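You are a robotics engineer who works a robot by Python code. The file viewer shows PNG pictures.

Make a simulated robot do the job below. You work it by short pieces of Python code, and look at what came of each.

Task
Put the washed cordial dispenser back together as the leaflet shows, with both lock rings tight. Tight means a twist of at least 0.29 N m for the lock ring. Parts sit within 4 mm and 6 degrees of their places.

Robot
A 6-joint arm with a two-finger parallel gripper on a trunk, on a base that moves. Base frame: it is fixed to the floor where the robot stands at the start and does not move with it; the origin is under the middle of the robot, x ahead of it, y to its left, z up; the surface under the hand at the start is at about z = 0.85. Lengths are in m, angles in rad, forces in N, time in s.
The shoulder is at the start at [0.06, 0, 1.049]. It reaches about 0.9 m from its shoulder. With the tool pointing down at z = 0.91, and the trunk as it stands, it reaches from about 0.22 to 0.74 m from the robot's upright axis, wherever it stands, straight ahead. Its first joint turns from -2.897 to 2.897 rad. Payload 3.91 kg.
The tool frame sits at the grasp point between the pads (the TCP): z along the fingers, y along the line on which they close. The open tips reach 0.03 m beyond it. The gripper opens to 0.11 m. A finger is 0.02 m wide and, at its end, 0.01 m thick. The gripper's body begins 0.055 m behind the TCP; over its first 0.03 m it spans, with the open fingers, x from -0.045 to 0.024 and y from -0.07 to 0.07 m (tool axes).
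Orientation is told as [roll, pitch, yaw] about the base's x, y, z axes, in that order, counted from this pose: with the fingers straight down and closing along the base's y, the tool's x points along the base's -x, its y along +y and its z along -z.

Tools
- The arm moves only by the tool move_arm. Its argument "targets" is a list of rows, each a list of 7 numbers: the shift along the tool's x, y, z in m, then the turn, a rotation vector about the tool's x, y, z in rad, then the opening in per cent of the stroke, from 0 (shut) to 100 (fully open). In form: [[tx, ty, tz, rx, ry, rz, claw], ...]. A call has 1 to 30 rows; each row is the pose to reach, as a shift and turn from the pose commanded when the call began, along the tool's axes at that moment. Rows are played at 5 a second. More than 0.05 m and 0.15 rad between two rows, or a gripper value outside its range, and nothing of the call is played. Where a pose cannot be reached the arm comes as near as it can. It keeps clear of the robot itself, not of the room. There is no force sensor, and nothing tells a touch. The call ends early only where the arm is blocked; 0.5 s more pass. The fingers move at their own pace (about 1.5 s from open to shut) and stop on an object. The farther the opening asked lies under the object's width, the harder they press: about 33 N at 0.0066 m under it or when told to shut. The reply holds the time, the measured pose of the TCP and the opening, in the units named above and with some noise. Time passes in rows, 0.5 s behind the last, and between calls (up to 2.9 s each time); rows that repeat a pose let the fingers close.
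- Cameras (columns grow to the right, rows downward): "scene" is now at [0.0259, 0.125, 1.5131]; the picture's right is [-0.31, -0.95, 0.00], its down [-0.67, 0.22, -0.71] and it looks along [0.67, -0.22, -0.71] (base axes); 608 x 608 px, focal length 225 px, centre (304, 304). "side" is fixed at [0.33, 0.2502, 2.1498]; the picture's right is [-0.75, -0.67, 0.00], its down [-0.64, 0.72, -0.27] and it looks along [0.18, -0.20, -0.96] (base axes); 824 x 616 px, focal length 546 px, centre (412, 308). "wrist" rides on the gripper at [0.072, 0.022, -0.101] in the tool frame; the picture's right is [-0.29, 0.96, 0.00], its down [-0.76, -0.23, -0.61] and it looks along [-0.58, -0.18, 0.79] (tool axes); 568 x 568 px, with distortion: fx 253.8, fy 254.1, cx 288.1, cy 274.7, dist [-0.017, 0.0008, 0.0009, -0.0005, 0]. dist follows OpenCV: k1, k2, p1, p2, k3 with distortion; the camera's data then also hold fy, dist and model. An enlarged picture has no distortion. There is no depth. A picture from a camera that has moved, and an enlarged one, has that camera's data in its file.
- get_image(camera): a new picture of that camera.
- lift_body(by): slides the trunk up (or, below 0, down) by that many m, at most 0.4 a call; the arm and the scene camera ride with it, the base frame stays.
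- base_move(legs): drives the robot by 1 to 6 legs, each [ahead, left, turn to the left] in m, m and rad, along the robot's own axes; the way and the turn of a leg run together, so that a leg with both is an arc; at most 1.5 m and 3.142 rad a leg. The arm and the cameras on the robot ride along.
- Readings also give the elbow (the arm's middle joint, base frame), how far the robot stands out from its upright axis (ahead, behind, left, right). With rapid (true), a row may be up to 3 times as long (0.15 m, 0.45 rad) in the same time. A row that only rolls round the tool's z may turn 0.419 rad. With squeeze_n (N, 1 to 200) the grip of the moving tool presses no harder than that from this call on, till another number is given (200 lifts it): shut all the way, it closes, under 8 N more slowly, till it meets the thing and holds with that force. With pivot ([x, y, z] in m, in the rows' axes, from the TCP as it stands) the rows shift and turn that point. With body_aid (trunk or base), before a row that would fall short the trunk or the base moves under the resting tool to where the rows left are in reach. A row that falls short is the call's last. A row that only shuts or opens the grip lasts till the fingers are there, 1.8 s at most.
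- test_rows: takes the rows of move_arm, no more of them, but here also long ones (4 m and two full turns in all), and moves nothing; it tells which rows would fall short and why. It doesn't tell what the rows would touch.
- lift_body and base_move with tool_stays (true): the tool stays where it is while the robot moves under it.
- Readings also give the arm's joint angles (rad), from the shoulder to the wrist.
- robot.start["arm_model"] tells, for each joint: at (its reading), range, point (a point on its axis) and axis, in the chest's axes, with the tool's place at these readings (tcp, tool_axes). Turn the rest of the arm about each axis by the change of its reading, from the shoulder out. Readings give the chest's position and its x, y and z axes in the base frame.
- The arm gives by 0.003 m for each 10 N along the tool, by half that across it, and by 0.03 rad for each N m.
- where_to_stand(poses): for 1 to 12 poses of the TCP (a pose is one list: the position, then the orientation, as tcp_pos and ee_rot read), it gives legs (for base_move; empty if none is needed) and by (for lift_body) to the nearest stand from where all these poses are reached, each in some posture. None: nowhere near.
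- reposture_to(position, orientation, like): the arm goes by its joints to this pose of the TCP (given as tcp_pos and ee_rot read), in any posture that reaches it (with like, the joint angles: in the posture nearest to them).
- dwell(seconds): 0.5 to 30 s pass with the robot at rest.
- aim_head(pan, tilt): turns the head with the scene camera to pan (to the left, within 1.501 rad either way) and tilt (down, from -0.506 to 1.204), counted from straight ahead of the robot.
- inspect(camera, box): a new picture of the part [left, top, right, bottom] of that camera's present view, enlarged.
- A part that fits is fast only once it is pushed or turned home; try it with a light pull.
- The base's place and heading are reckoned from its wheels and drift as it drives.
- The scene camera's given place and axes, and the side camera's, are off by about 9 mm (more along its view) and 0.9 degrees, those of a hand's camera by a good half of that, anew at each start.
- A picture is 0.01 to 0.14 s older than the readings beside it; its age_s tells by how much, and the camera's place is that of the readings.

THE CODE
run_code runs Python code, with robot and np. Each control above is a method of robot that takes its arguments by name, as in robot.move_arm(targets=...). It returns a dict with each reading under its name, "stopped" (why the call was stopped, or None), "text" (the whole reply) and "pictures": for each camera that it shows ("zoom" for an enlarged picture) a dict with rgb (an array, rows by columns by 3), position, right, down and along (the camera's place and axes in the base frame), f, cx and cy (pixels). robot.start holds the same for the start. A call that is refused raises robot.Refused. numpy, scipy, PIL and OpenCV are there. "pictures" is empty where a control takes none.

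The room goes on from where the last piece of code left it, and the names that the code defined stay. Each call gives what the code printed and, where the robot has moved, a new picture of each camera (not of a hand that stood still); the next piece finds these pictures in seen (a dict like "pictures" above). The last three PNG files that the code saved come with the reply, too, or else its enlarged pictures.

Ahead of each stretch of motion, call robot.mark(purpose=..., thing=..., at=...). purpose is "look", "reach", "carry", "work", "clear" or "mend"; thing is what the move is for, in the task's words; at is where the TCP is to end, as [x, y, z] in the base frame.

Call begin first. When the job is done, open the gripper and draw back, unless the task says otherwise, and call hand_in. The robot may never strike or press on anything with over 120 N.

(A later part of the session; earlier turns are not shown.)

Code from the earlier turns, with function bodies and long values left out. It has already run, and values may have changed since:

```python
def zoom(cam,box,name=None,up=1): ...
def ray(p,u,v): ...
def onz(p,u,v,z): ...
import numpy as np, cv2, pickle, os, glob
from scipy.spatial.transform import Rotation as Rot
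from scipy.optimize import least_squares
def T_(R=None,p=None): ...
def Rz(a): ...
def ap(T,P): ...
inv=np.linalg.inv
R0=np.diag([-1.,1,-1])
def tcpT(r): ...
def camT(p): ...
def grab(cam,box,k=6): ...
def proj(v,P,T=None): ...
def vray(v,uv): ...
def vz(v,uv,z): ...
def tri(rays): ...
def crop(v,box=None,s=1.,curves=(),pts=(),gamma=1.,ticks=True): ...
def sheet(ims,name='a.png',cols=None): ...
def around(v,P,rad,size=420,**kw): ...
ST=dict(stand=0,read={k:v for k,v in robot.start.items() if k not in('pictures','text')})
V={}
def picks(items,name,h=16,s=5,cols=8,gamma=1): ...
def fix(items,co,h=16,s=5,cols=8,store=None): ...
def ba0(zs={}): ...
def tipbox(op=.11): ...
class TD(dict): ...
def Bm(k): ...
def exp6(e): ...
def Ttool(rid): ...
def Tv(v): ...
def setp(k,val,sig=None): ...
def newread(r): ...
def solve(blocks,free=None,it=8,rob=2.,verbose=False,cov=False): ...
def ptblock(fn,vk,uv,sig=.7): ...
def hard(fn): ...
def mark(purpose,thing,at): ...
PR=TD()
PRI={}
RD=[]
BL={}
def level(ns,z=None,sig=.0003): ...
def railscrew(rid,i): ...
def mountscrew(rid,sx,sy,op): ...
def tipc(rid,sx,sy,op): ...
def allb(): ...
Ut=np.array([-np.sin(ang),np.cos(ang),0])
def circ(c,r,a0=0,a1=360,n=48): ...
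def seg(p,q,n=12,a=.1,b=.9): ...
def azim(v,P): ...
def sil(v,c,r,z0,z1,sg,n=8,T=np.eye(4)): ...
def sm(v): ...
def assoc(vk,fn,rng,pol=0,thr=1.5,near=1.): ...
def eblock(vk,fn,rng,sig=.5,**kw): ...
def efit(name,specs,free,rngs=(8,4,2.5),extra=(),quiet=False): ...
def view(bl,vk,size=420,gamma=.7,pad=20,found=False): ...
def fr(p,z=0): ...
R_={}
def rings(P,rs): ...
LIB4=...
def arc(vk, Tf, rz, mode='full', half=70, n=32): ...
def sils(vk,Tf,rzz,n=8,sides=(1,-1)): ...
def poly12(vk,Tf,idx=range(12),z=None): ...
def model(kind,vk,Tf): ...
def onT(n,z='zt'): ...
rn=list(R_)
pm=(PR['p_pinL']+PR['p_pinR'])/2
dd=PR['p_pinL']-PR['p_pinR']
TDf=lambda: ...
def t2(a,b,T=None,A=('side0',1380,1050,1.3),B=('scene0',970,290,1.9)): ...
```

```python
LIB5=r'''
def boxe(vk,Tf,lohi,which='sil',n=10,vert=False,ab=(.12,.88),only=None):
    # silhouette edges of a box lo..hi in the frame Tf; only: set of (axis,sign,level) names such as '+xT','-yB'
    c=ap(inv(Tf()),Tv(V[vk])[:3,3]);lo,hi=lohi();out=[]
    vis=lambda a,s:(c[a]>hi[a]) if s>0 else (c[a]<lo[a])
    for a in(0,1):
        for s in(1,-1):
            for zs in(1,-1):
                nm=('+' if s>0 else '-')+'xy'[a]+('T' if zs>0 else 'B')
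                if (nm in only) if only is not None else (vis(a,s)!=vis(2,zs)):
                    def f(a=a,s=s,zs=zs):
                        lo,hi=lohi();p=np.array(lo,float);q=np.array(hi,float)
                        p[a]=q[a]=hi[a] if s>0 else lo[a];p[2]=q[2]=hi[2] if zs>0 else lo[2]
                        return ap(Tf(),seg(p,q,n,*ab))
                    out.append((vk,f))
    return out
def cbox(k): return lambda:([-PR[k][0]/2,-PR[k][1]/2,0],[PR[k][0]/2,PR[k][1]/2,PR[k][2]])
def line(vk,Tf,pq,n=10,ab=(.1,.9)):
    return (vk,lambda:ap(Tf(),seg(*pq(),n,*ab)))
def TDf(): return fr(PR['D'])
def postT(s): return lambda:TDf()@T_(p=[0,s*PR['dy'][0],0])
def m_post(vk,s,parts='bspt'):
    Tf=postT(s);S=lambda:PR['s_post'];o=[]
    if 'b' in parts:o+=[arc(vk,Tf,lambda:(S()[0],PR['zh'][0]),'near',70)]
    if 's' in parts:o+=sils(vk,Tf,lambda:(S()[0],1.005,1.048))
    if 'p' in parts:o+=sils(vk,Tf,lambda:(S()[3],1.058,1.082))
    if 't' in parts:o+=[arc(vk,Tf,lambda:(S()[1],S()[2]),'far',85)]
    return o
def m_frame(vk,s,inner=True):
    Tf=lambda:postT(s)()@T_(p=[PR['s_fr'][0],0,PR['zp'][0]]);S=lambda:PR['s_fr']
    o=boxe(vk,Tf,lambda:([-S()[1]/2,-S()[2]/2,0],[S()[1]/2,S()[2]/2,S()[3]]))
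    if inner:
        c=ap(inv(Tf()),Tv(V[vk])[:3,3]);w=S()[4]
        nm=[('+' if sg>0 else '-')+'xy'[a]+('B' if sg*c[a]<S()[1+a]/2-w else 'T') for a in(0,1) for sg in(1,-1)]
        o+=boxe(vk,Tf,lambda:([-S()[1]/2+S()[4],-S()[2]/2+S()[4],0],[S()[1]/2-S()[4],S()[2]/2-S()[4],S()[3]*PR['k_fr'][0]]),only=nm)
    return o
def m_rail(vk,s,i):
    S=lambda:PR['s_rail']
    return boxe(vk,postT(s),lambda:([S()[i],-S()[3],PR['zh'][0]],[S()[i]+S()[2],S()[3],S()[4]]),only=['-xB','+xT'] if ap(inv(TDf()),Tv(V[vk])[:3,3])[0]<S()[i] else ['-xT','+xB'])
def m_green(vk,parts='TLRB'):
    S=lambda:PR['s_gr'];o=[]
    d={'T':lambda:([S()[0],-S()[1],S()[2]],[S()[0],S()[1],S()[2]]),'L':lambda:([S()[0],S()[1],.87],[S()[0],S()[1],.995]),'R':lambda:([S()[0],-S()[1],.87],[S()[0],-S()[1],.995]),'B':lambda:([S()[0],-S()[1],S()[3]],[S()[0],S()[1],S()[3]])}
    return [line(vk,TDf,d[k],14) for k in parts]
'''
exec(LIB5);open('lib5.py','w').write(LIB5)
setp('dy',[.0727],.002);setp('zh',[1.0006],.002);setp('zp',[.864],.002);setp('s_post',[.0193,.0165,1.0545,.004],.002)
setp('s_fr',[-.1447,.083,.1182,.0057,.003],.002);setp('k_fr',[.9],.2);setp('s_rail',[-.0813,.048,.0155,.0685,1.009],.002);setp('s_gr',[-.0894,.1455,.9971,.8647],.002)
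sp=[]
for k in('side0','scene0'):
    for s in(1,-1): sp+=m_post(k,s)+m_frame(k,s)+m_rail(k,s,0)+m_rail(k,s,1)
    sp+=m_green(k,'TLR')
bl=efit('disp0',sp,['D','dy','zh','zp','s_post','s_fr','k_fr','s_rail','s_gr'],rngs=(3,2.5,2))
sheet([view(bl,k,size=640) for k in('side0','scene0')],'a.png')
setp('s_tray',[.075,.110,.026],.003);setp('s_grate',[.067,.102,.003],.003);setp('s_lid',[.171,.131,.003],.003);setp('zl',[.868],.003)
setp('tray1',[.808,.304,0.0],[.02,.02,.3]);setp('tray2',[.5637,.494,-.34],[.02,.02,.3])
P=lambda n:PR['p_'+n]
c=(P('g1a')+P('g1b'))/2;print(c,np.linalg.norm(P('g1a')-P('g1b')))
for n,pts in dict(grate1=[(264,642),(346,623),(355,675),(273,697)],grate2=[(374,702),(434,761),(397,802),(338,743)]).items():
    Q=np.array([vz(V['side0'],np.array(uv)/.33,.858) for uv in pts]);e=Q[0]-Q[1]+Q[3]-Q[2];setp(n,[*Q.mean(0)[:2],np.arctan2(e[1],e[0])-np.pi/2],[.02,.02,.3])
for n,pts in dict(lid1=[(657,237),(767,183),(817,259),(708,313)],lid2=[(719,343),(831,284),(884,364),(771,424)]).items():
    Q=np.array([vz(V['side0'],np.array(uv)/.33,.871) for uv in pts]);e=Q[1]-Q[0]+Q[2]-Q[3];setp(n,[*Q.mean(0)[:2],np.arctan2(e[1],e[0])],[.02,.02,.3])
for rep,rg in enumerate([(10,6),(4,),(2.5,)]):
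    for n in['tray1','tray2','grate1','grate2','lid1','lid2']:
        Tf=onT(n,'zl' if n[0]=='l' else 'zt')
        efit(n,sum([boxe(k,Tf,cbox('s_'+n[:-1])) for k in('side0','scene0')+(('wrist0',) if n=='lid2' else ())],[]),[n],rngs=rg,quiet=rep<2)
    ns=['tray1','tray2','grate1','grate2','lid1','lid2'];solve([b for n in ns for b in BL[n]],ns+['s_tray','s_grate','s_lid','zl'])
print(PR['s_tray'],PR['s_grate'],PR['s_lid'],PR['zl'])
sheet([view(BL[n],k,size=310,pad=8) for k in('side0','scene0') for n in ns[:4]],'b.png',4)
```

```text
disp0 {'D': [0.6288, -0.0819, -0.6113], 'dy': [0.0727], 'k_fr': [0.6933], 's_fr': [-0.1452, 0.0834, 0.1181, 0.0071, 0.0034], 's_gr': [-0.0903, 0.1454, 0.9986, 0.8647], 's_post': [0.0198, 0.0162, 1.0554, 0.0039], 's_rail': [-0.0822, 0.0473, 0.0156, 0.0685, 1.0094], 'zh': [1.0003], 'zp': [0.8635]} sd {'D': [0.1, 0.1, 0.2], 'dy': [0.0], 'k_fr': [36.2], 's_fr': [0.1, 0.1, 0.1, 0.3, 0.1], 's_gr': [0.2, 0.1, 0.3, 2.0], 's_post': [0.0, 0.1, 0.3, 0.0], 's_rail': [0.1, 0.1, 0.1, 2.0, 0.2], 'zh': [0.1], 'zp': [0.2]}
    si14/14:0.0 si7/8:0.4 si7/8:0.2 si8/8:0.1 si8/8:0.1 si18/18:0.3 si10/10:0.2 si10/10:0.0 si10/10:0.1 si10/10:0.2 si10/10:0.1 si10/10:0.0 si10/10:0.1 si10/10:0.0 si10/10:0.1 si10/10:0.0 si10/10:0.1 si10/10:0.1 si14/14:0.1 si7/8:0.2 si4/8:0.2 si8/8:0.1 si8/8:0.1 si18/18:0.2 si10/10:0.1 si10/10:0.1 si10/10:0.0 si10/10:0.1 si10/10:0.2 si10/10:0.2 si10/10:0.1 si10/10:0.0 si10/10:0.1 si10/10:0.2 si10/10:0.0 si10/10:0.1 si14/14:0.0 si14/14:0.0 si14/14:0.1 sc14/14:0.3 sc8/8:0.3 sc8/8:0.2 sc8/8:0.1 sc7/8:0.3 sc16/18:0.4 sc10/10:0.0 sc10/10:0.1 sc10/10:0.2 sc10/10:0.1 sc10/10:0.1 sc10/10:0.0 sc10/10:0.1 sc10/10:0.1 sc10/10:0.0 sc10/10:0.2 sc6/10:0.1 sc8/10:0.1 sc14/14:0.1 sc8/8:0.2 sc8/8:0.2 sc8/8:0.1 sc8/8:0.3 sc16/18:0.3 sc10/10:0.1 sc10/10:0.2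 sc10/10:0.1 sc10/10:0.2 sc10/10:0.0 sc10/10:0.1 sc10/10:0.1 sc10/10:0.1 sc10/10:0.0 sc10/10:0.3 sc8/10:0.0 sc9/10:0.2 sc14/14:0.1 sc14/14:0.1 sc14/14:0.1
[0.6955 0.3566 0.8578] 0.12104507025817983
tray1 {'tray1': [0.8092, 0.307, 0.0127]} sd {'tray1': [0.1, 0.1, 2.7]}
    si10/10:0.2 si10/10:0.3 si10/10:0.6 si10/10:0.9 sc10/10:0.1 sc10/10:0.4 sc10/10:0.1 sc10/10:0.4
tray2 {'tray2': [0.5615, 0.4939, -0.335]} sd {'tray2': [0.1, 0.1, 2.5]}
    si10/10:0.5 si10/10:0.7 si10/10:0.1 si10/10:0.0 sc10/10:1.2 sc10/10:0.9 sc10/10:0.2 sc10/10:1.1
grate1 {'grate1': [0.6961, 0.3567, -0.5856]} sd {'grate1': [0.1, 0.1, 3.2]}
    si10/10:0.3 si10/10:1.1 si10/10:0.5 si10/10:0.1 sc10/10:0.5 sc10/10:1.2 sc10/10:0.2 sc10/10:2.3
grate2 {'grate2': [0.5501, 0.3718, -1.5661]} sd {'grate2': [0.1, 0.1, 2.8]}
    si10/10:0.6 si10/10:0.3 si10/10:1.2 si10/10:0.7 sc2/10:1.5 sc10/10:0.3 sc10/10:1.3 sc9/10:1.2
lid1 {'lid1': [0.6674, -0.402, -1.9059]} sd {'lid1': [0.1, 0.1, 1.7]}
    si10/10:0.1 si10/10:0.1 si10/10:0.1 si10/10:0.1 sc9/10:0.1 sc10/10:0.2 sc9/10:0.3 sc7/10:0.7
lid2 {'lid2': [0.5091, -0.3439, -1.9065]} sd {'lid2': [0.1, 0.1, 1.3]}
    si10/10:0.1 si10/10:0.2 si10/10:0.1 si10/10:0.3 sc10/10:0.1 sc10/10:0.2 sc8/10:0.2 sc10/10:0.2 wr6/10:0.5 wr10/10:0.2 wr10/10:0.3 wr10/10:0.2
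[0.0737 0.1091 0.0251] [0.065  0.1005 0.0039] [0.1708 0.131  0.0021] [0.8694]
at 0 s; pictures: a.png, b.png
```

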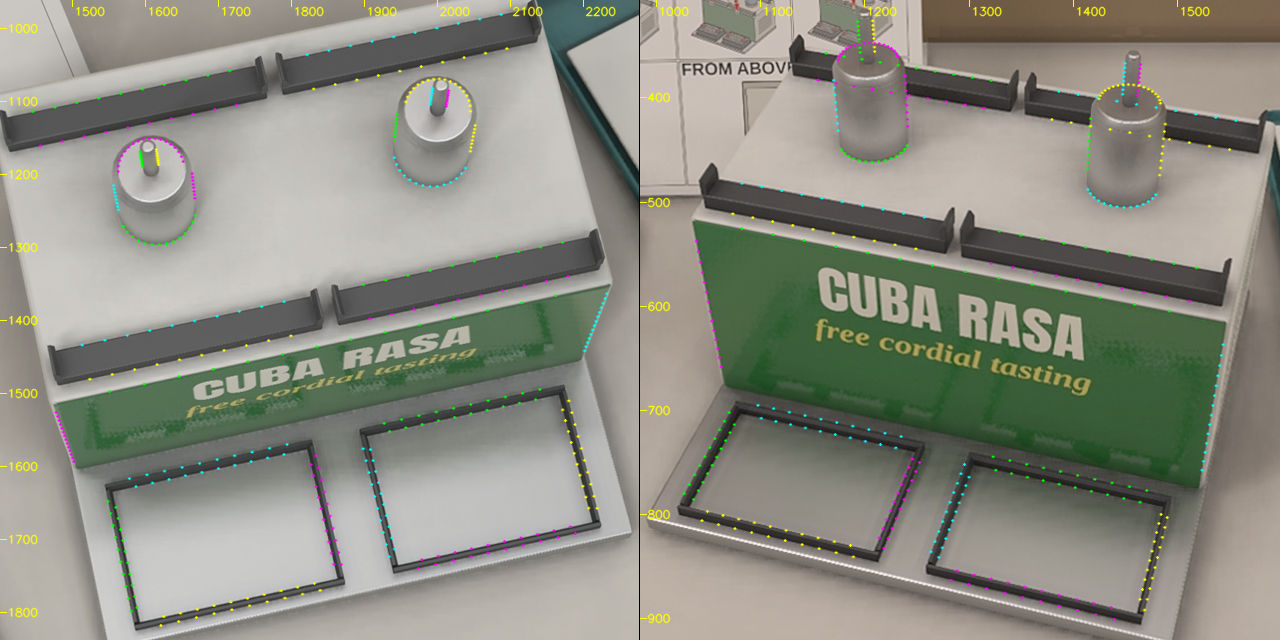

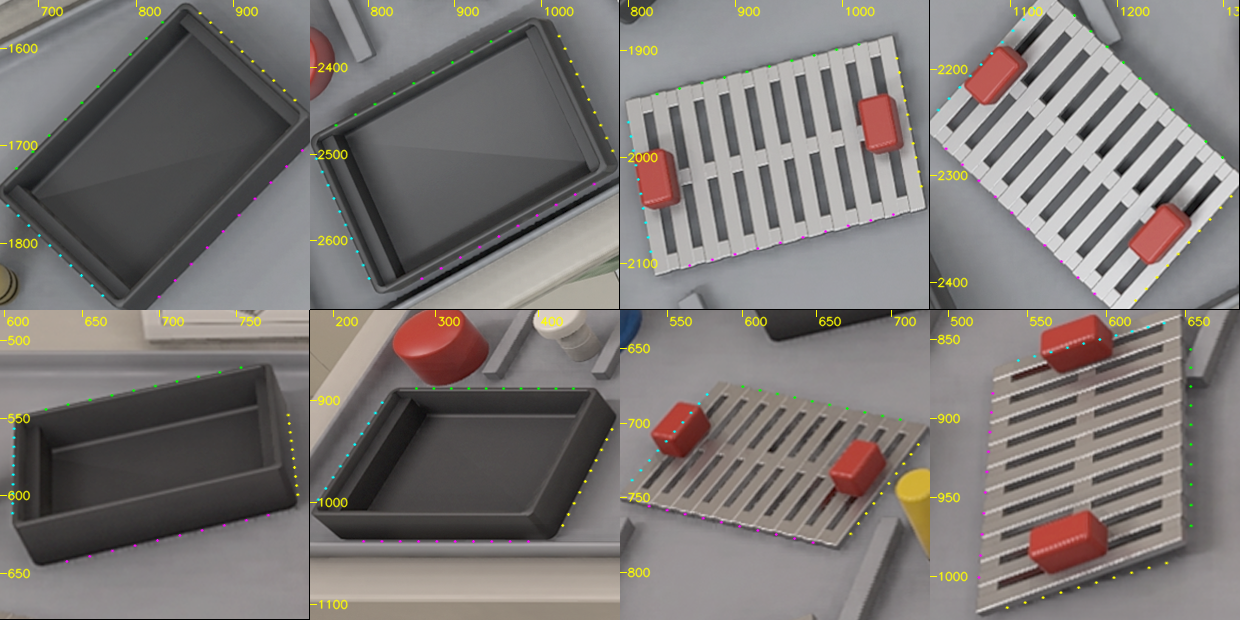

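```python
def efit(name,specs,free,rngs=(8,4,2.5),extra=(),quiet=False):
    for rng in rngs:
        bl=[eblock(s[0],s[1],rng*(s[2].get('rs',1) if len(s)>2 else 1),**{k:x for k,x in (s[2] if len(s)>2 else {}).items() if k!='rs'}) for s in specs]+list(extra)
        sd=solve(bl,free,it=5,rob=1.5,cov=True)
    if name: BL[name]=bl
    if not quiet:
        print(name,{k:(np.round(PR[k],4).tolist()) for k in sd},'sd',{k:np.round(x*1000,1).tolist() for k,x in sd.items()})
        d={}
        for b in bl:
            if hasattr(b,'q'): d.setdefault(b.vk,[]).append('%d'%round(10*np.median(np.abs(b()))*b.w) if len(b.q) else '-')
        print('    res(0.1px)',{k:' '.join(x) for k,x in d.items()})
    return bl
setp('ztr',[.8544],.003);setp('zg',[.8544],.003);setp('s_knob',[.024,.014,.0125,.041],.003)
def m_knobs(k,Tf,ss=(1,-1)): return sum([boxe(k,lambda s=s:Tf()@T_(p=[0,s*PR['s_knob'][3],PR['s_grate'][2]]),cbox('s_knob'),n=6,ab=(.2,.8)) for s in ss],[])
for rep,rg in enumerate([(4,),(3,),(2,)]):
    for n in ns[:4]:
        Tf=onT(n,'ztr' if n[0]=='t' else 'zg')
        efit(n,sum([boxe(k,Tf,cbox('s_'+n[:-1]))+(m_knobs(k,Tf) if n[0]=='g' else []) for k in('side0','scene0')],[]),[n],rngs=rg,quiet=rep<2)
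    solve([b for n in ns[:4] for b in BL[n]],ns[:4]+['s_tray','s_grate','s_knob','ztr','zg'])
print([(k,PR[k]) for k in['s_tray','s_grate','s_knob','ztr','zg']])
sheet([view(BL[n],k,size=310,pad=12,gamma=1) for k in('side0','scene0') for n in ns[:4]],'b.png',4)
sheet([crop(V['side0'],[2400,180,3260,1100],s=1.2,gamma=1)],'a.png')
sheet([crop(V['wrist0'],[100,600,780,1150],s=1.1,gamma=.8),crop(V['scene0'],[1840,380,2160,800],s=1.45,gamma=.8)],'c.png')
```

```text
tray1 {'tray1': [0.809, 0.307, 0.0127]} sd {'tray1': [0.1, 0.1, 2.6]}
    res(0.1px) {'side0': '3 2 6 6', 'scene0': '0 3 1 3'}
tray2 {'tray2': [0.5618, 0.4937, -0.3342]} sd {'tray2': [0.1, 0.1, 2.4]}
    res(0.1px) {'side0': '16 2 1 1', 'scene0': '5 3 3 4'}
grate1 {'grate1': [0.6954, 0.3568, -0.5892]} sd {'grate1': [0.1, 0.1, 1.5]}
    res(0.1px) {'side0': '4 4 5 2 4 11 4 18 11 9 4 1', 'scene0': '5 3 4 3 10 5 14 19 1 10 1 8'}
grate2 {'grate2': [0.5503, 0.3713, -1.5607]} sd {'grate2': [0.1, 0.0, 1.3]}
    res(0.1px) {'side0': '16 4 8 7 8 12 3 17 10 2 14 9', 'scene0': '14 1 9 8 7 1 19 8 12 6 5 7'}
[('s_tray', array([0.074 , 0.1093, 0.0243])), ('s_grate', array([0.0657, 0.1009, 0.0012])), ('s_knob', array([0.024 , 0.013 , 0.0137, 0.0409])), ('ztr', array([0.8552])), ('zg', array([0.8574]))]
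at 0 s; pictures: b.png, a.png, c.png
```

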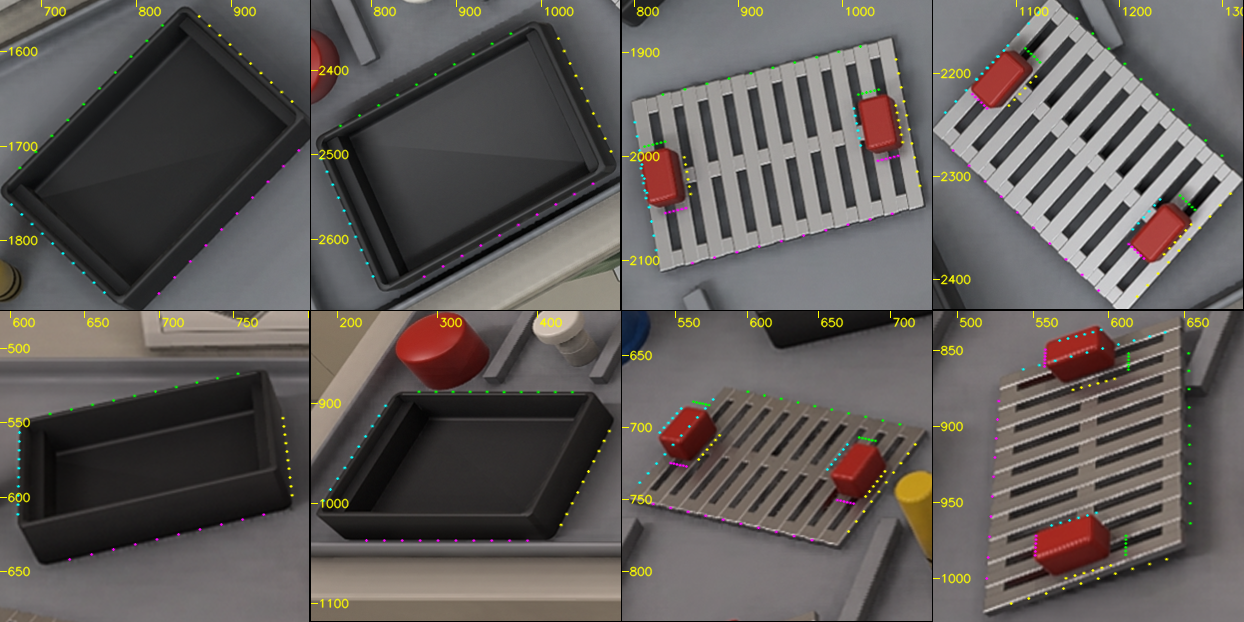

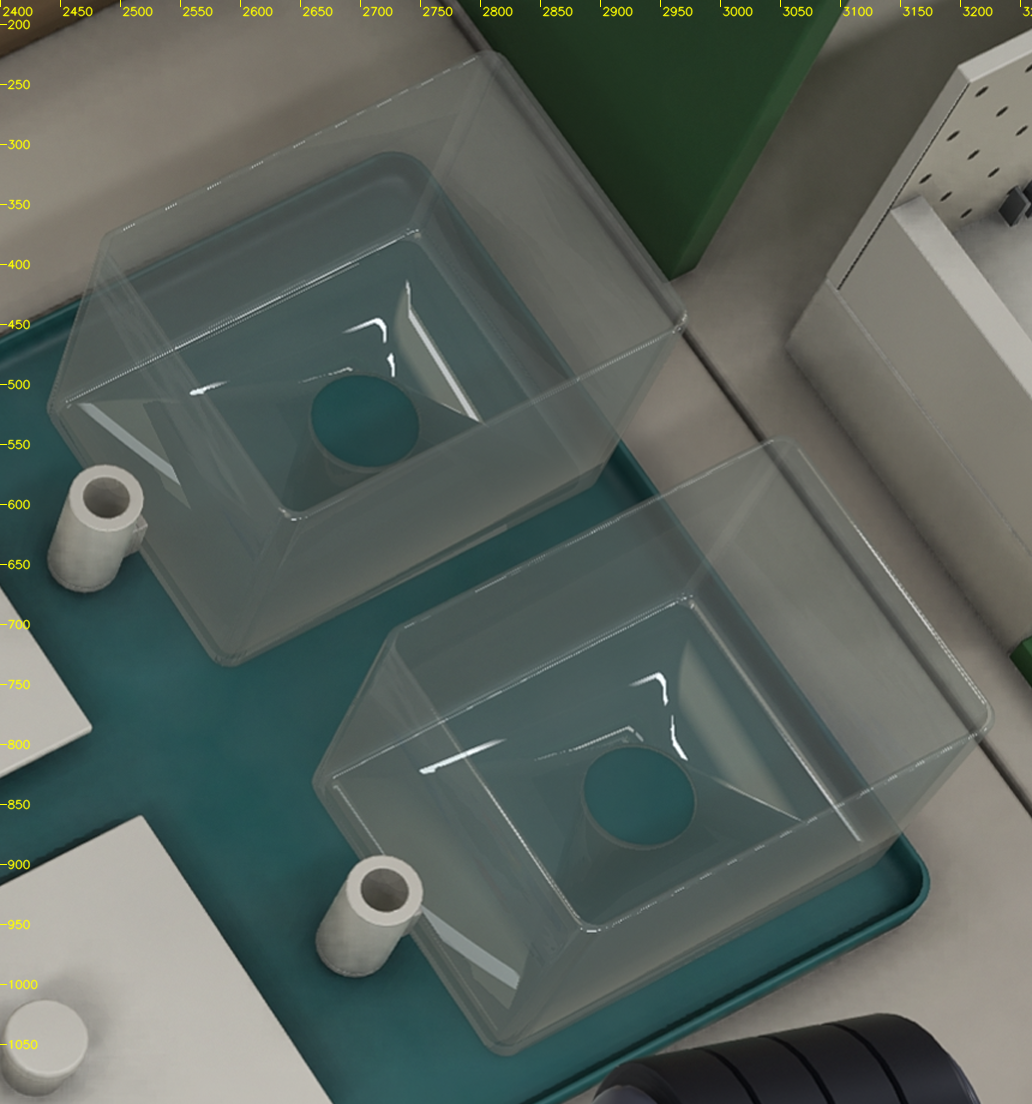

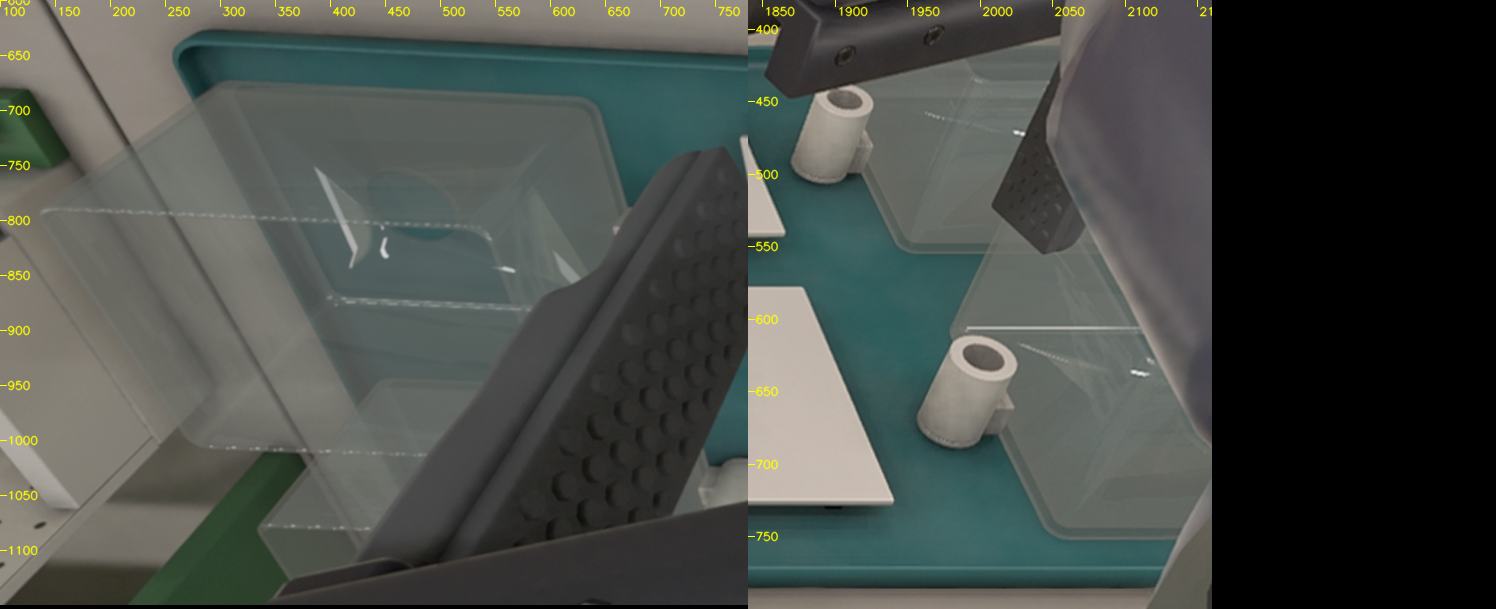

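```python
setp('s_knob',[.020,.012,.012,.041],.002);setp('s_grate',[.065,.102,.003],.001);setp('zg',[.855],.0005)
PR['grate1'][:]=[.6958,.3567,-.587];PR['grate2'][:]=[.5500,.3718,-1.565]
for rep,rg in enumerate([(5,),(3,),(2,)]):
    for n in ns[2:4]:
        Tf=onT(n,'zg')
        efit(n,boxe('side0',Tf,cbox('s_grate'),only=['+xT','-xT','+yT','-yT'])+sum([m_knobs(k,Tf) for k in('side0','scene0')],[]),[n],rngs=rg,quiet=rep<2)
    solve([b for n in ns[2:4] for b in BL[n]],ns[2:4]+['s_grate','s_knob','zg'])
print([(k,PR[k]) for k in['s_grate','s_knob','zg']])
A=('side0',2400,180,1.2);B=('wrist0',100,600,1.1);C=('scene0',1840-748/1.45,380,1.45)
for n,a,b,c in [('top FR',(997,722),(36,210),B),('top BR',(785,435),(190,445),B),('top FL',(590,935),(488,228),B),('bot FL',(503,1059),(596,96),B),('bot FL',(503,1059),(1055,541),C),('hole',(639,797),(410,205),B),('tap2',(385,890),(984,357),C),('tap1',(106,497),(845,100),C),('tap2 bot',(354,942),(952,424),C)]:
    print(n,*t2(a,b,None,A,c))
sheet([view(BL[n],k,size=310,pad=12,gamma=1) for k in('side0','scene0') for n in ns[2:4]],'b.png',4)
sheet([crop(V['scene0'],[1570,400,1970,790],s=2,gamma=.6)],'a.png')
```

```text
grate1 {'grate1': [0.6956, 0.3567, -0.5872]} sd {'grate1': [0.0, 0.0, 1.2]}
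    res(0.1px) {'side0': '2 13 12 3 1 1 3 1 1 1 4 3', 'scene0': '2 4 2 4 2 4 1 8'}
grate2 {'grate2': [0.5502, 0.3723, -1.5634]} sd {'grate2': [0.1, 0.0, 1.2]}
    res(0.1px) {'side0': '5 20 7 6 3 4 5 4 2 7 2 3', 'scene0': '9 5 - 8 11 7 17 5'}
[('s_grate', array([0.0659, 0.1014, 0.0039])), ('s_knob', array([0.0195, 0.0115, 0.0119, 0.0419])), ('zg', array([0.8552]))]
top FR [ 0.3354 -0.6191  0.9608] 0.2
top BR [ 0.4533 -0.6613  0.96  ] 1.2
top FL [ 0.3898 -0.4643  0.9588] 0.6
bot FL [ 0.3891 -0.4662  0.8543] 1.1
bot FL [ 0.3888 -0.4667  0.855 ] 0.3
hole [ 0.4147 -0.5817  0.8578] 0.6
tap2 [ 0.4562 -0.4646  0.9012] 0.0
tap1 [ 0.627  -0.5202  0.8998] 0.0
tap2 bot [ 0.456  -0.465   0.8594] 0.4
at 0 s; pictures: b.png, a.png
```

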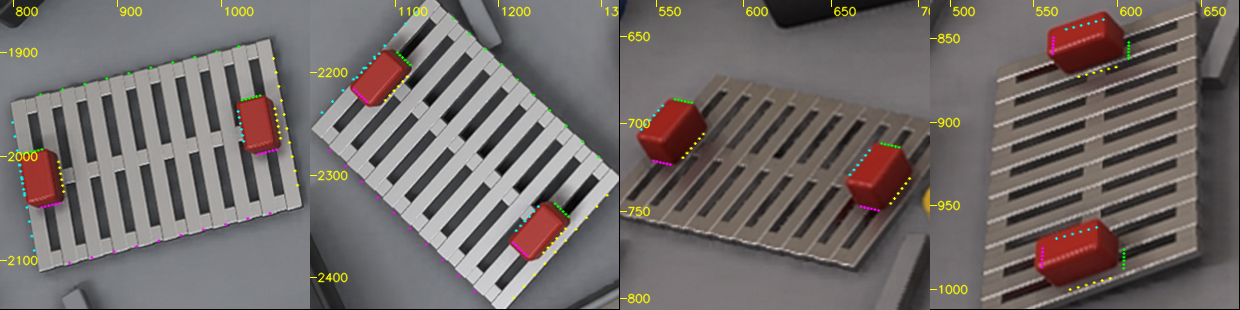

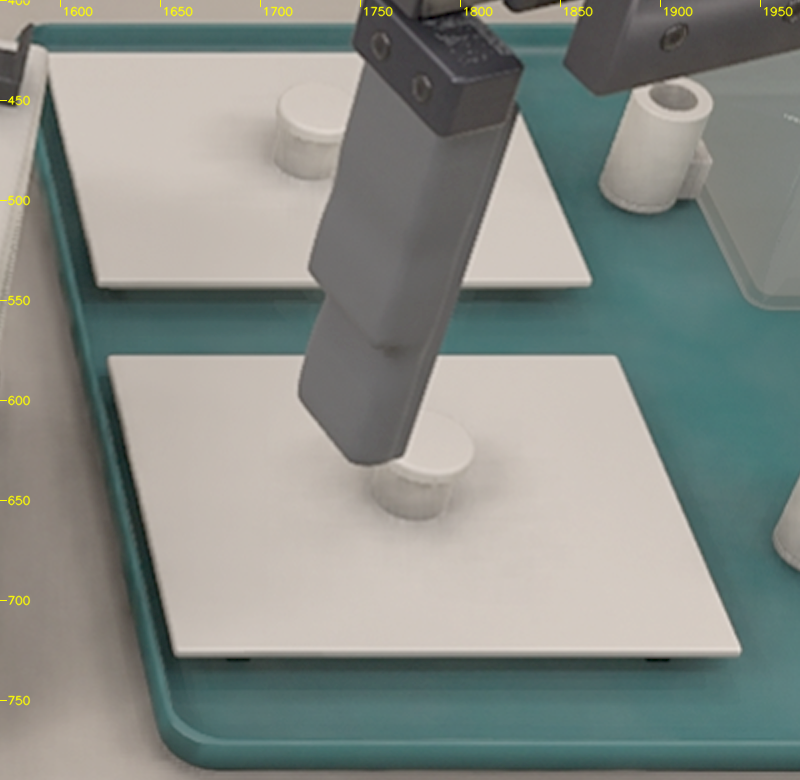

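```python
setp('grate2x',[0,0,.001,0,0,0],[1e-5,1e-5,.004,.05,.1,1e-5])
Tg2=lambda:onT('grate2','zg')()@exp6(PR['grate2x'])
for rep in range(3):
    efit('grate1',boxe('side0',onT('grate1','zg'),cbox('s_grate'),only=['+xT','-xT','+yT','-yT'])+sum([m_knobs(k,onT('grate1','zg')) for k in('side0','scene0')],[]),['grate1','s_grate','s_knob'],rngs=(2.5,),quiet=rep<2)
    efit('grate2',boxe('side0',Tg2,cbox('s_grate'),only=['+xT','-xT','+yT','-yT'])+sum([m_knobs(k,Tg2) for k in('side0','scene0')],[]),['grate2','grate2x'],rngs=(5,3) if rep==0 else (2.5,),quiet=rep<2)
sheet([view(BL['grate2'],k,size=500,pad=22,gamma=1) for k in('side0','scene0')],'b.png',2)
Tt=Ttool(0)
for n,a,b in [('block corner',(330,341),(398,352))]:
    pass
cs=[ap(Tt,np.vstack([seg([-.045,-.02,z],[-.045,.02,z],12,0,1),seg([0,.02,z],[-.045,.02,z],12,0,1)])) for z in(-.07,-.085,-.1)]+[ap(Tt,circ([0,0,-.115],.035))]
sheet([crop(V['side0'],[2650,1130,3000,1600],s=1.4,gamma=.6,curves=cs),crop(V['scene0'],[1740,0,2120,470],s=1.4,gamma=.6,curves=cs)],'a.png')
def pose(P,yaw): return [float(x) for x in P]+[0,0,float(yaw)]
for ps in ([pose([.881,.428,.886],0),pose([.6705,-.0224,1.125],-.6),pose([.432,-.033,.905],.96)],):
    r=robot.where_to_stand(poses=ps);print(r['text'])
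```

```text
grate1 {'grate1': [0.6956, 0.3567, -0.5873], 's_grate': [0.0658, 0.1014, 0.0039], 's_knob': [0.0193, 0.0114, 0.0121, 0.0418]} sd {'grate1': [0.1, 0.1, 1.2], 's_grate': [0.2, 0.2, 0.2], 's_knob': [0.1, 0.1, 0.3, 0.1]}
    res(0.1px) {'side0': '5 11 13 3 2 1 1 2 3 1 3 1', 'scene0': '2 3 0 4 1 3 1 5'}
grate2 {'grate2': [0.5494, 0.3711, -1.5645], 'grate2x': [0.0, -0.0, 0.0041, -0.0029, -0.1353, 0.0]} sd {'grate2': [0.1, 0.1, 1.2], 'grate2x': [0.0, 0.0, 0.2, 2.5, 7.2, 0.0]}
    res(0.1px) {'side0': '10 4 9 0 1 0 6 6 1 1 1 2', 'scene0': '4 1 1 3 2 2 2 2'}
legs: None
by: None
at 0 s; pictures: scene, wrist, side, b.png, a.png
```

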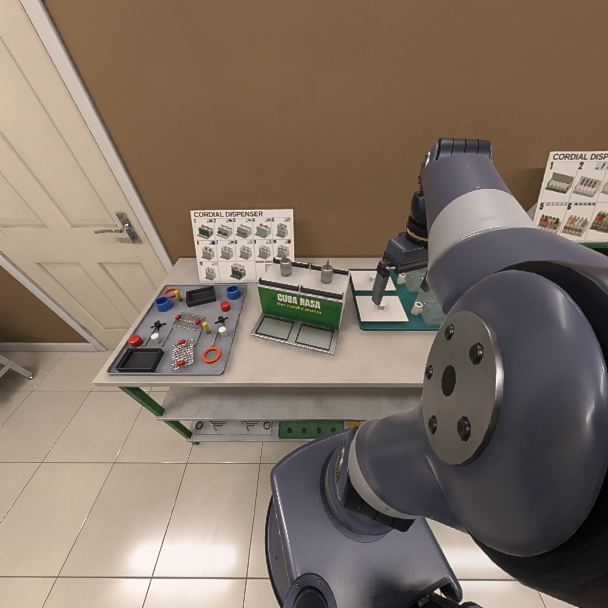

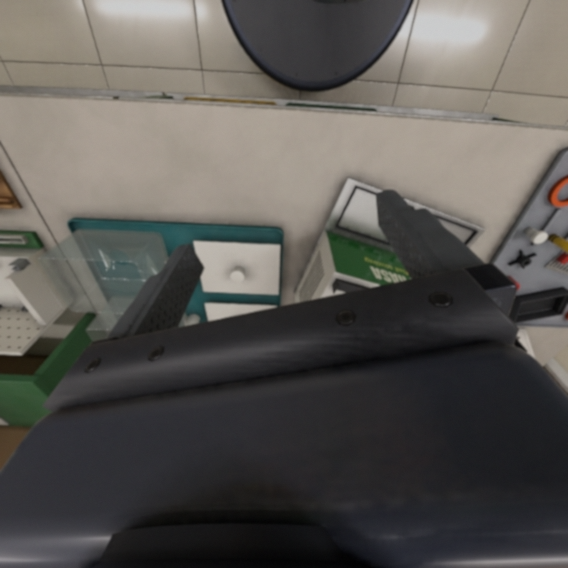

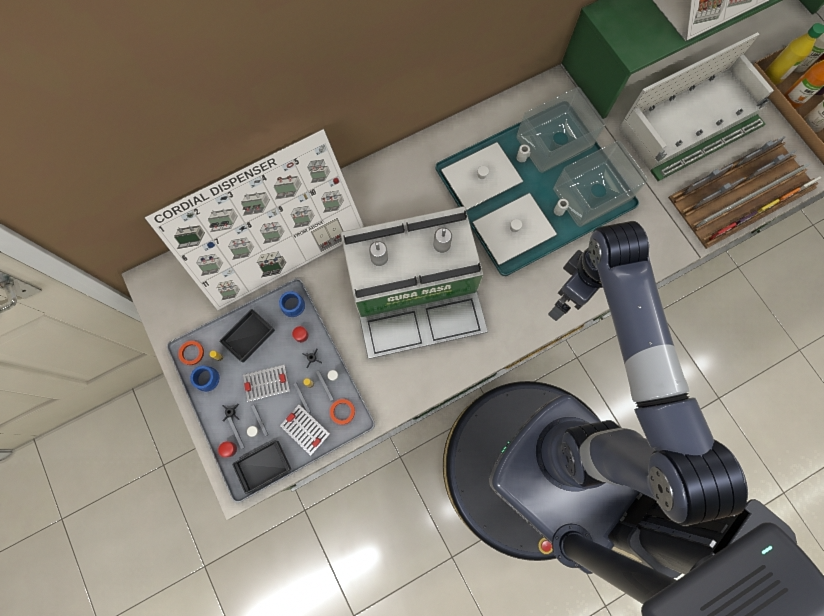

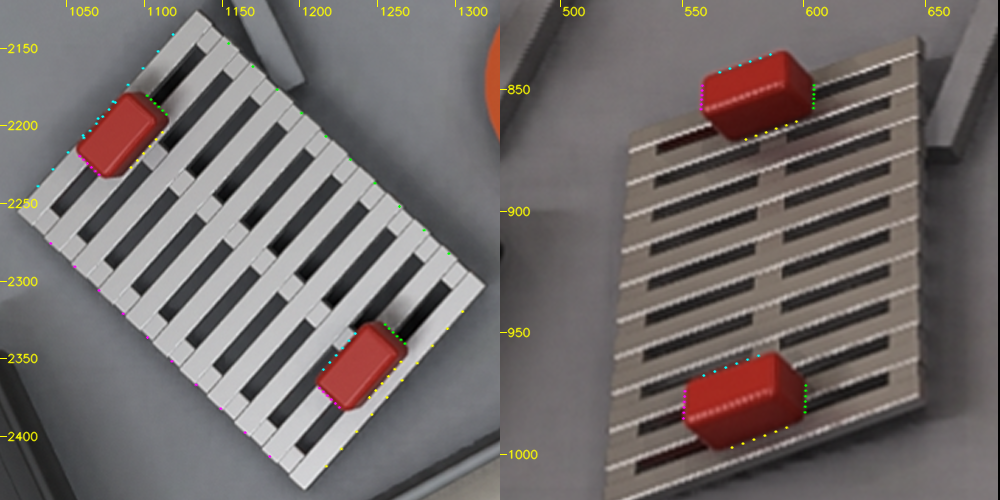

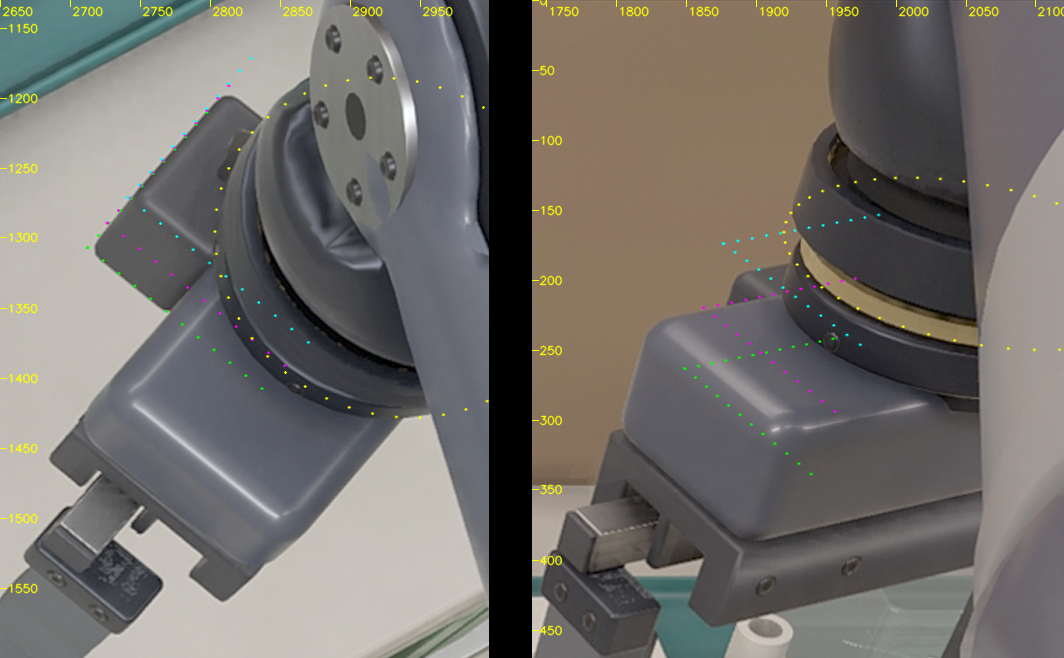

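```python
LIB6=r'''
def TP(P,yaw,lean=(0,0)):
    R=Rz(yaw)@R0@Rot.from_rotvec([lean[0],lean[1],0]).as_matrix();return T_(R,P)
def yawof(T): return np.arctan2(-T[0,1],T[1,1])
def rel(A,B):
    D=inv(A)@B;return np.r_[D[:3,3],Rot.from_matrix(D[:3,:3]).as_rotvec()]
AM=robot.start['arm_model'];JI=[0,1,3,4,5,6]
def fk(q):
    T=np.eye(4)
    for j,x in zip(JI,q):
        R=cv2.Rodrigues(np.array(AM['axis'][j])*(x-AM['at'][j]))[0];p=np.array(AM['point'][j]);T=T@T_(R,p-R@p)
    return T@T_(np.array(AM['tool_axes']).T,AM['tcp'])
def chestT(r): return T_(np.array(r['chest axes']).T,r['chest position'])
def ik(Tc,q0):
    s=least_squares(lambda q:rel(fk(q),Tc)*[1,1,1,.3,.3,.3],q0);return s.x,np.linalg.norm(s.fun)
def rv(A,B): return Rot.from_matrix(A[:3,:3].T@B[:3,:3]).as_rotvec()
def plan(T0,op0,wps,v=.22,w=.68,acc=.55):
    # wps: dicts T, op, r (blend radius), v (speed limit on the leg to it), turn (yaw change, rad, for long turns), span (part of leg used for turning)
    Ts=[T0]+[x['T'] for x in wps];ops=[op0]
    for x in wps: ops.append(x.get('op',ops[-1]))
    N=200;P=[];RR=[];O=[];VL=[];leg=[]
    for i,x in enumerate(wps):
        A,B=Ts[i],Ts[i+1];t=np.linspace(0,1,N,endpoint=False)
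        P.append(A[:3,3]+t[:,None]*(B[:3,3]-A[:3,3]));leg.append(np.full(N,i));VL.append(np.full(N,x.get('v',v)))
        dy=x.get('turn',(yawof(B)-yawof(A)+np.pi)%(2*np.pi)-np.pi)
        e=Rot.from_matrix((Rz(dy)@A[:3,:3]).T@B[:3,:3]).as_rotvec()
        a,b=x.get('span',(0,1));u=np.clip((t-a)/(b-a),0,1)
        RR.append((Rot.from_rotvec(np.outer(u,[0,0,dy]))*Rot.from_matrix(A[:3,:3])*Rot.from_rotvec(np.outer(u,e))).as_matrix())
        a,b=x.get('ospan',(0,1));O.append(ops[i]+np.clip((t-a)/(b-a),0,1)*(ops[i+1]-ops[i]))
    P=np.vstack(P+[Ts[-1][:3,3][None]]);RR=np.vstack(RR+[Ts[-1][None,:3,:3]]);O=np.r_[np.concatenate(O),ops[-1]];VL=np.r_[np.concatenate(VL),wps[-1].get('v',v)]
    for i,x in enumerate(wps[:-1]):
        r=x.get('r',.04);A,C,B=Ts[i][:3,3],Ts[i+1][:3,3],Ts[i+2][:3,3];la,lb=np.linalg.norm(C-A),np.linalg.norm(B-C)
        if r<=0 or la<1e-4 or lb<1e-4: continue
        na=int(N*min(r/la,.5 if i>0 else .9));nb=int(N*min(r/lb,.5 if i<len(wps)-2 else .9));k=(i+1)*N
        if na<1 or nb<1: continue
        u=np.r_[np.linspace(0,.5,na,endpoint=False),np.linspace(.5,1,nb+1)][:,None]
        P[k-na:k+nb+1]=(1-u)**2*P[k-na]+2*u*(1-u)*C+u**2*P[k+nb]
    dl=np.linalg.norm(np.diff(P,axis=0),axis=1);Rr=Rot.from_matrix(RR);da=(Rr[:-1].inv()*Rr[1:]);dv=da.as_rotvec()
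    da=np.linalg.norm(dv,axis=1)
    ds=np.maximum(np.maximum(dl,da*v/w),np.abs(np.diff(O))*v/60.)+1e-9
    vm=np.minimum(v,VL[:-1]*ds/np.maximum(dl,1e-9));vm=np.r_[vm,vm[-1]];vm[0]=vm[-1]=.0
    for i in range(1,len(vm)): vm[i]=min(vm[i],np.sqrt(vm[i-1]**2+2*acc*ds[i-1]))
    for i in range(len(vm)-2,-1,-1): vm[i]=min(vm[i],np.sqrt(vm[i+1]**2+2*acc*ds[i]))
    tt=np.r_[0,np.cumsum(2*ds/(vm[:-1]+vm[1:]+1e-9))];n=max(1,int(np.ceil(tt[-1]/.2)))
    out=[]
    for t in np.linspace(0,tt[-1],n+1)[1:]:
        x=np.interp(t,tt,np.arange(len(tt)));i=min(int(x),len(tt)-2);f=x-i
        out.append((T_(RR[i]@cv2.Rodrigues(dv[i]*f)[0],P[i]+f*(P[i+1]-P[i])),O[i]+f*(O[i+1]-O[i])))
    return out
def rows_of(T0,path): return [[float(x) for x in rel(T0,T)]+[float(np.clip(o,0,100))] for T,o in path]
def cmdW(): return Bm(ST['stand'])@ST['cmd']
def pc(m): return m/.11*100
def report(r):
    T=tcpT(r);e=inv(ST['cmd'])@T;Tw=Bm(ST['stand'])@T
    print('t=%.1f'%r['time_s'],'stop:',r['stopped'],'tcp',Tw[:3,3],'yaw %.1f'%np.degrees(yawof(Tw)),'op',r['opening'],'| read-cmd mm',np.round((T[:3,3]-ST['cmd'][:3,3])*1000,1),'mrad',np.round(Rot.from_matrix(T[:3,:3]@ST['cmd'][:3,:3].T).as_rotvec()*1000,1),'q',np.round(r['joint angles'],2).tolist(),'chest z %.3f'%r['chest position'][2])
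def send(path,**kw):
    for i in range(0,len(path),30):
        ch=path[i:i+30];T0=cmdW()
        r=robot.move_arm(targets=rows_of(T0,ch),**kw)
        ST['cmd']=inv(Bm(ST['stand']))@ch[-1][0];ST['op']=ch[-1][1];ST['last']=r;newread(r);RD[-1]['cmd']=ST['cmd'].copy();report(r)
        if r['stopped']:
            print(r['text']);ST['cmd']=tcpT(r);raise RuntimeError('stopped')
    return r
def check(path,T0=None):
    T0=cmdW() if T0 is None else T0;r=ST['read'];q=np.array(r['joint angles'])[JI];C=Bm(ST['stand'])@chestT(r);Q=[]
    for T,o in path:
        q,e=ik(inv(C)@T,q);Q.append(np.r_[q,e])
    Q=np.array(Q);print('rows',len(path),'qmin',np.round(Q.min(0),2),'qmax',np.round(Q.max(0),3),'dq',np.round(np.abs(np.diff(Q[:,:6],axis=0)).max(0),2) if len(Q)>1 else '')
    lim=np.array(AM['range'])[JI]
    return (Q[:,6].max()<5e-4) and np.all(Q[:,:6]>lim[:,0]+.01) and np.all(Q[:,:6]<lim[:,1]-.01)
def go(wps,dry=False,v=.22,w=.68,acc=.55,**kw):
    path=plan(cmdW(),ST['op'],wps,v=v,w=w,acc=acc);ok=check(path)
    if dry: 
        print('ok',ok,robot.test_rows(targets=rows_of(cmdW(),path[:30]))['text']);return path
    assert ok,'out of reach'
    return send(path,**kw)
def grip(op,n=1,**kw): return send([(cmdW(),op)]*n,**kw)
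'''
exec(LIB6);open('lib6.py','w').write(LIB6)
ST['cmd']=TP([.3,-.177,1.2012],0);ST['op']=100
for x,z in[(.74,.886),(.755,.886),(.77,.886),(.72,1.03),(.73,1.03),(.74,1.03),(.72,1.125)]:
    T=TP([x,0,z],0);q,e=ik(inv(chestT(ST['read']))@T,[0,.8,.6,0,1.5,0])
    print(x,z,np.round(q,2),round(e,4),robot.test_rows(targets=rows_of(ST['cmd'],[(T,100)]))['text'])
```

```text
0.74 0.886 [-0.    1.35  0.32  0.    1.47  0.  ] 0.0 every row is in reach
0.755 0.886 [-0.    1.46  0.09  0.    1.58  0.  ] 0.0 every row is in reach
0.77 0.886 [-0.    1.59 -0.17  0.    1.71  0.  ] 0.0073 would fall short: row 1 (row 1: joint 3 at its end (1 is at the shoulder); short by 0.014 m and 0.0 rad; no clear posture reaches the last pose from here; it does with the base 0.1 m ahead and 0.0 to the left; it does with the tool turned by [0.367, -0.367, 0.0] rad about the base axes; with body_aid the robot looks for a place from which the rows are in reach)
0.72 1.03 [-0.    1.17  0.26  0.    1.71  0.  ] 0.0 every row is in reach
0.73 1.03 [-0.    1.25  0.11  0.    1.79  0.  ] 0.0 every row is in reach
0.74 1.03 [-0.    1.38 -0.17  0.    1.92  0.  ] 0.0023 would fall short: row 1 (row 1: joint 3 at its end (1 is at the shoulder); short by 0.007 m and 0.0 rad; the last pose is in reach with the trunk moved by 0.05 m; with body_aid the robot looks for a place from which the rows are in reach)
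0.72 1.125 [-0.    1.25 -0.17  0.    2.04  0.  ] 0.0128 would fall short: row 1 (row 1: joint 3 at its end (1 is at the shoulder); short by 0.024 m and 0.0 rad; the last pose is in reach with the trunk moved by 0.05 m; with body_aid the robot looks for a place from which the rows are in reach)
at 0 s; pictures: scene, wrist, side
```

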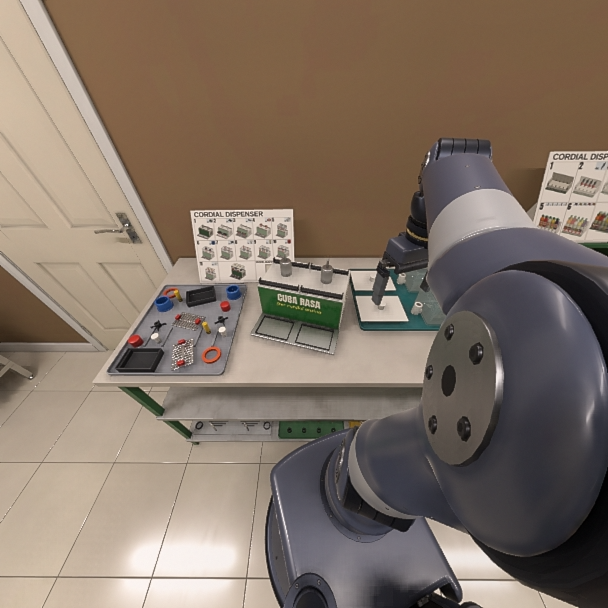

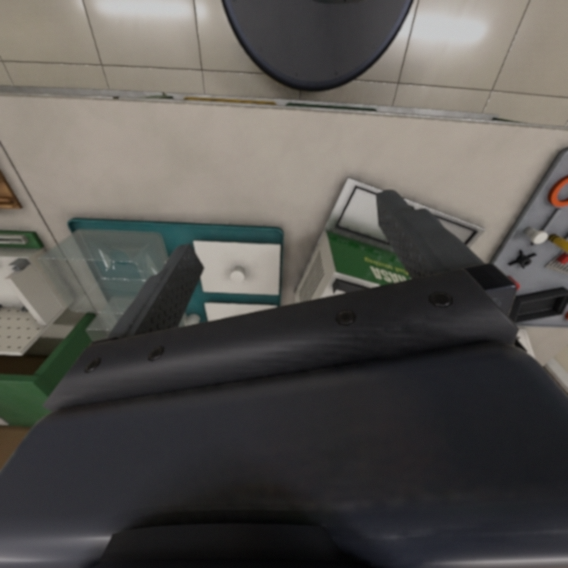

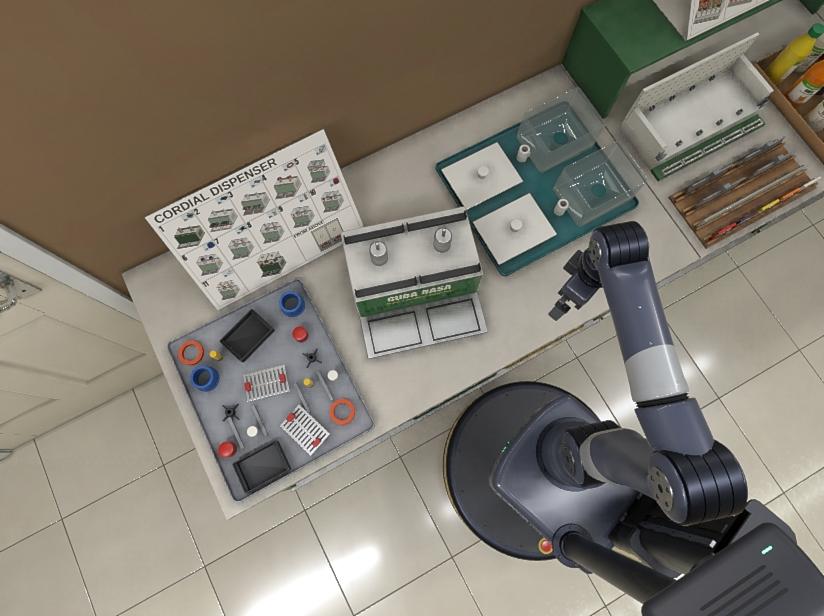

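```python
robot.mark(purpose='reach',thing='drip tray',at=[0.451,0.257,1.296])
r1=robot.lift_body(by=0.095);print(r1['text']);newread(r1)
d=.46
r2=robot.base_move(legs=[[float(Ut[0]*d),float(Ut[1]*d),0.]]);print(r2['text'])
ST['stand']=1;setp('B1',np.zeros(3),[.02,.02,.03]);newread(r2)
```

```text
time_s: 1.7
tcp_pos: [0.3007, -0.1762, 1.2957]
ee_rot: [-0.001, -0.002, 0.0]
opening: 0.11
joint angles: [0.634, -0.026, 0.0, 1.525, 0.0, 1.642, -0.634]
elbow: [0.0274, 0.0224, 1.5075]
trunk travel left (down, up): [-0.584, 0.006]
robot x, y, heading: [0.0018, 0.0004, -0.001]
stands out: [0.354, 0.296, 0.296, 0.296]
chest position: [0.0005, 0.0005, 1.143]
chest axes: [[1.0, 0.0, 0.0], [0.0, 1.0, -0.0002], [0.0, 0.0002, 1.0]]
head pan, tilt: [-0.316, 0.785]
time_s: 4.6
tcp_pos: [0.4508, 0.2677, 1.2957]
ee_rot: [-0.002, 0.0, -0.003]
opening: 0.11
joint angles: [0.634, -0.026, 0.0, 1.524, 0.0, 1.642, -0.634]
elbow: [0.1818, 0.4704, 1.5067]
trunk travel left (down, up): [-0.583, 0.007]
robot x, y, heading: [0.1521, 0.4466, -0.006]
stands out: [0.354, 0.296, 0.296, 0.296]
chest position: [0.1531, 0.4464, 1.1426]
chest axes: [[1.0, -0.0033, 0.0001], [0.0033, 1.0, 0.0001], [-0.0001, -0.0001, 1.0]]
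head pan, tilt: [-0.316, 0.785]
at 5 s; pictures: scene, wrist, side
```

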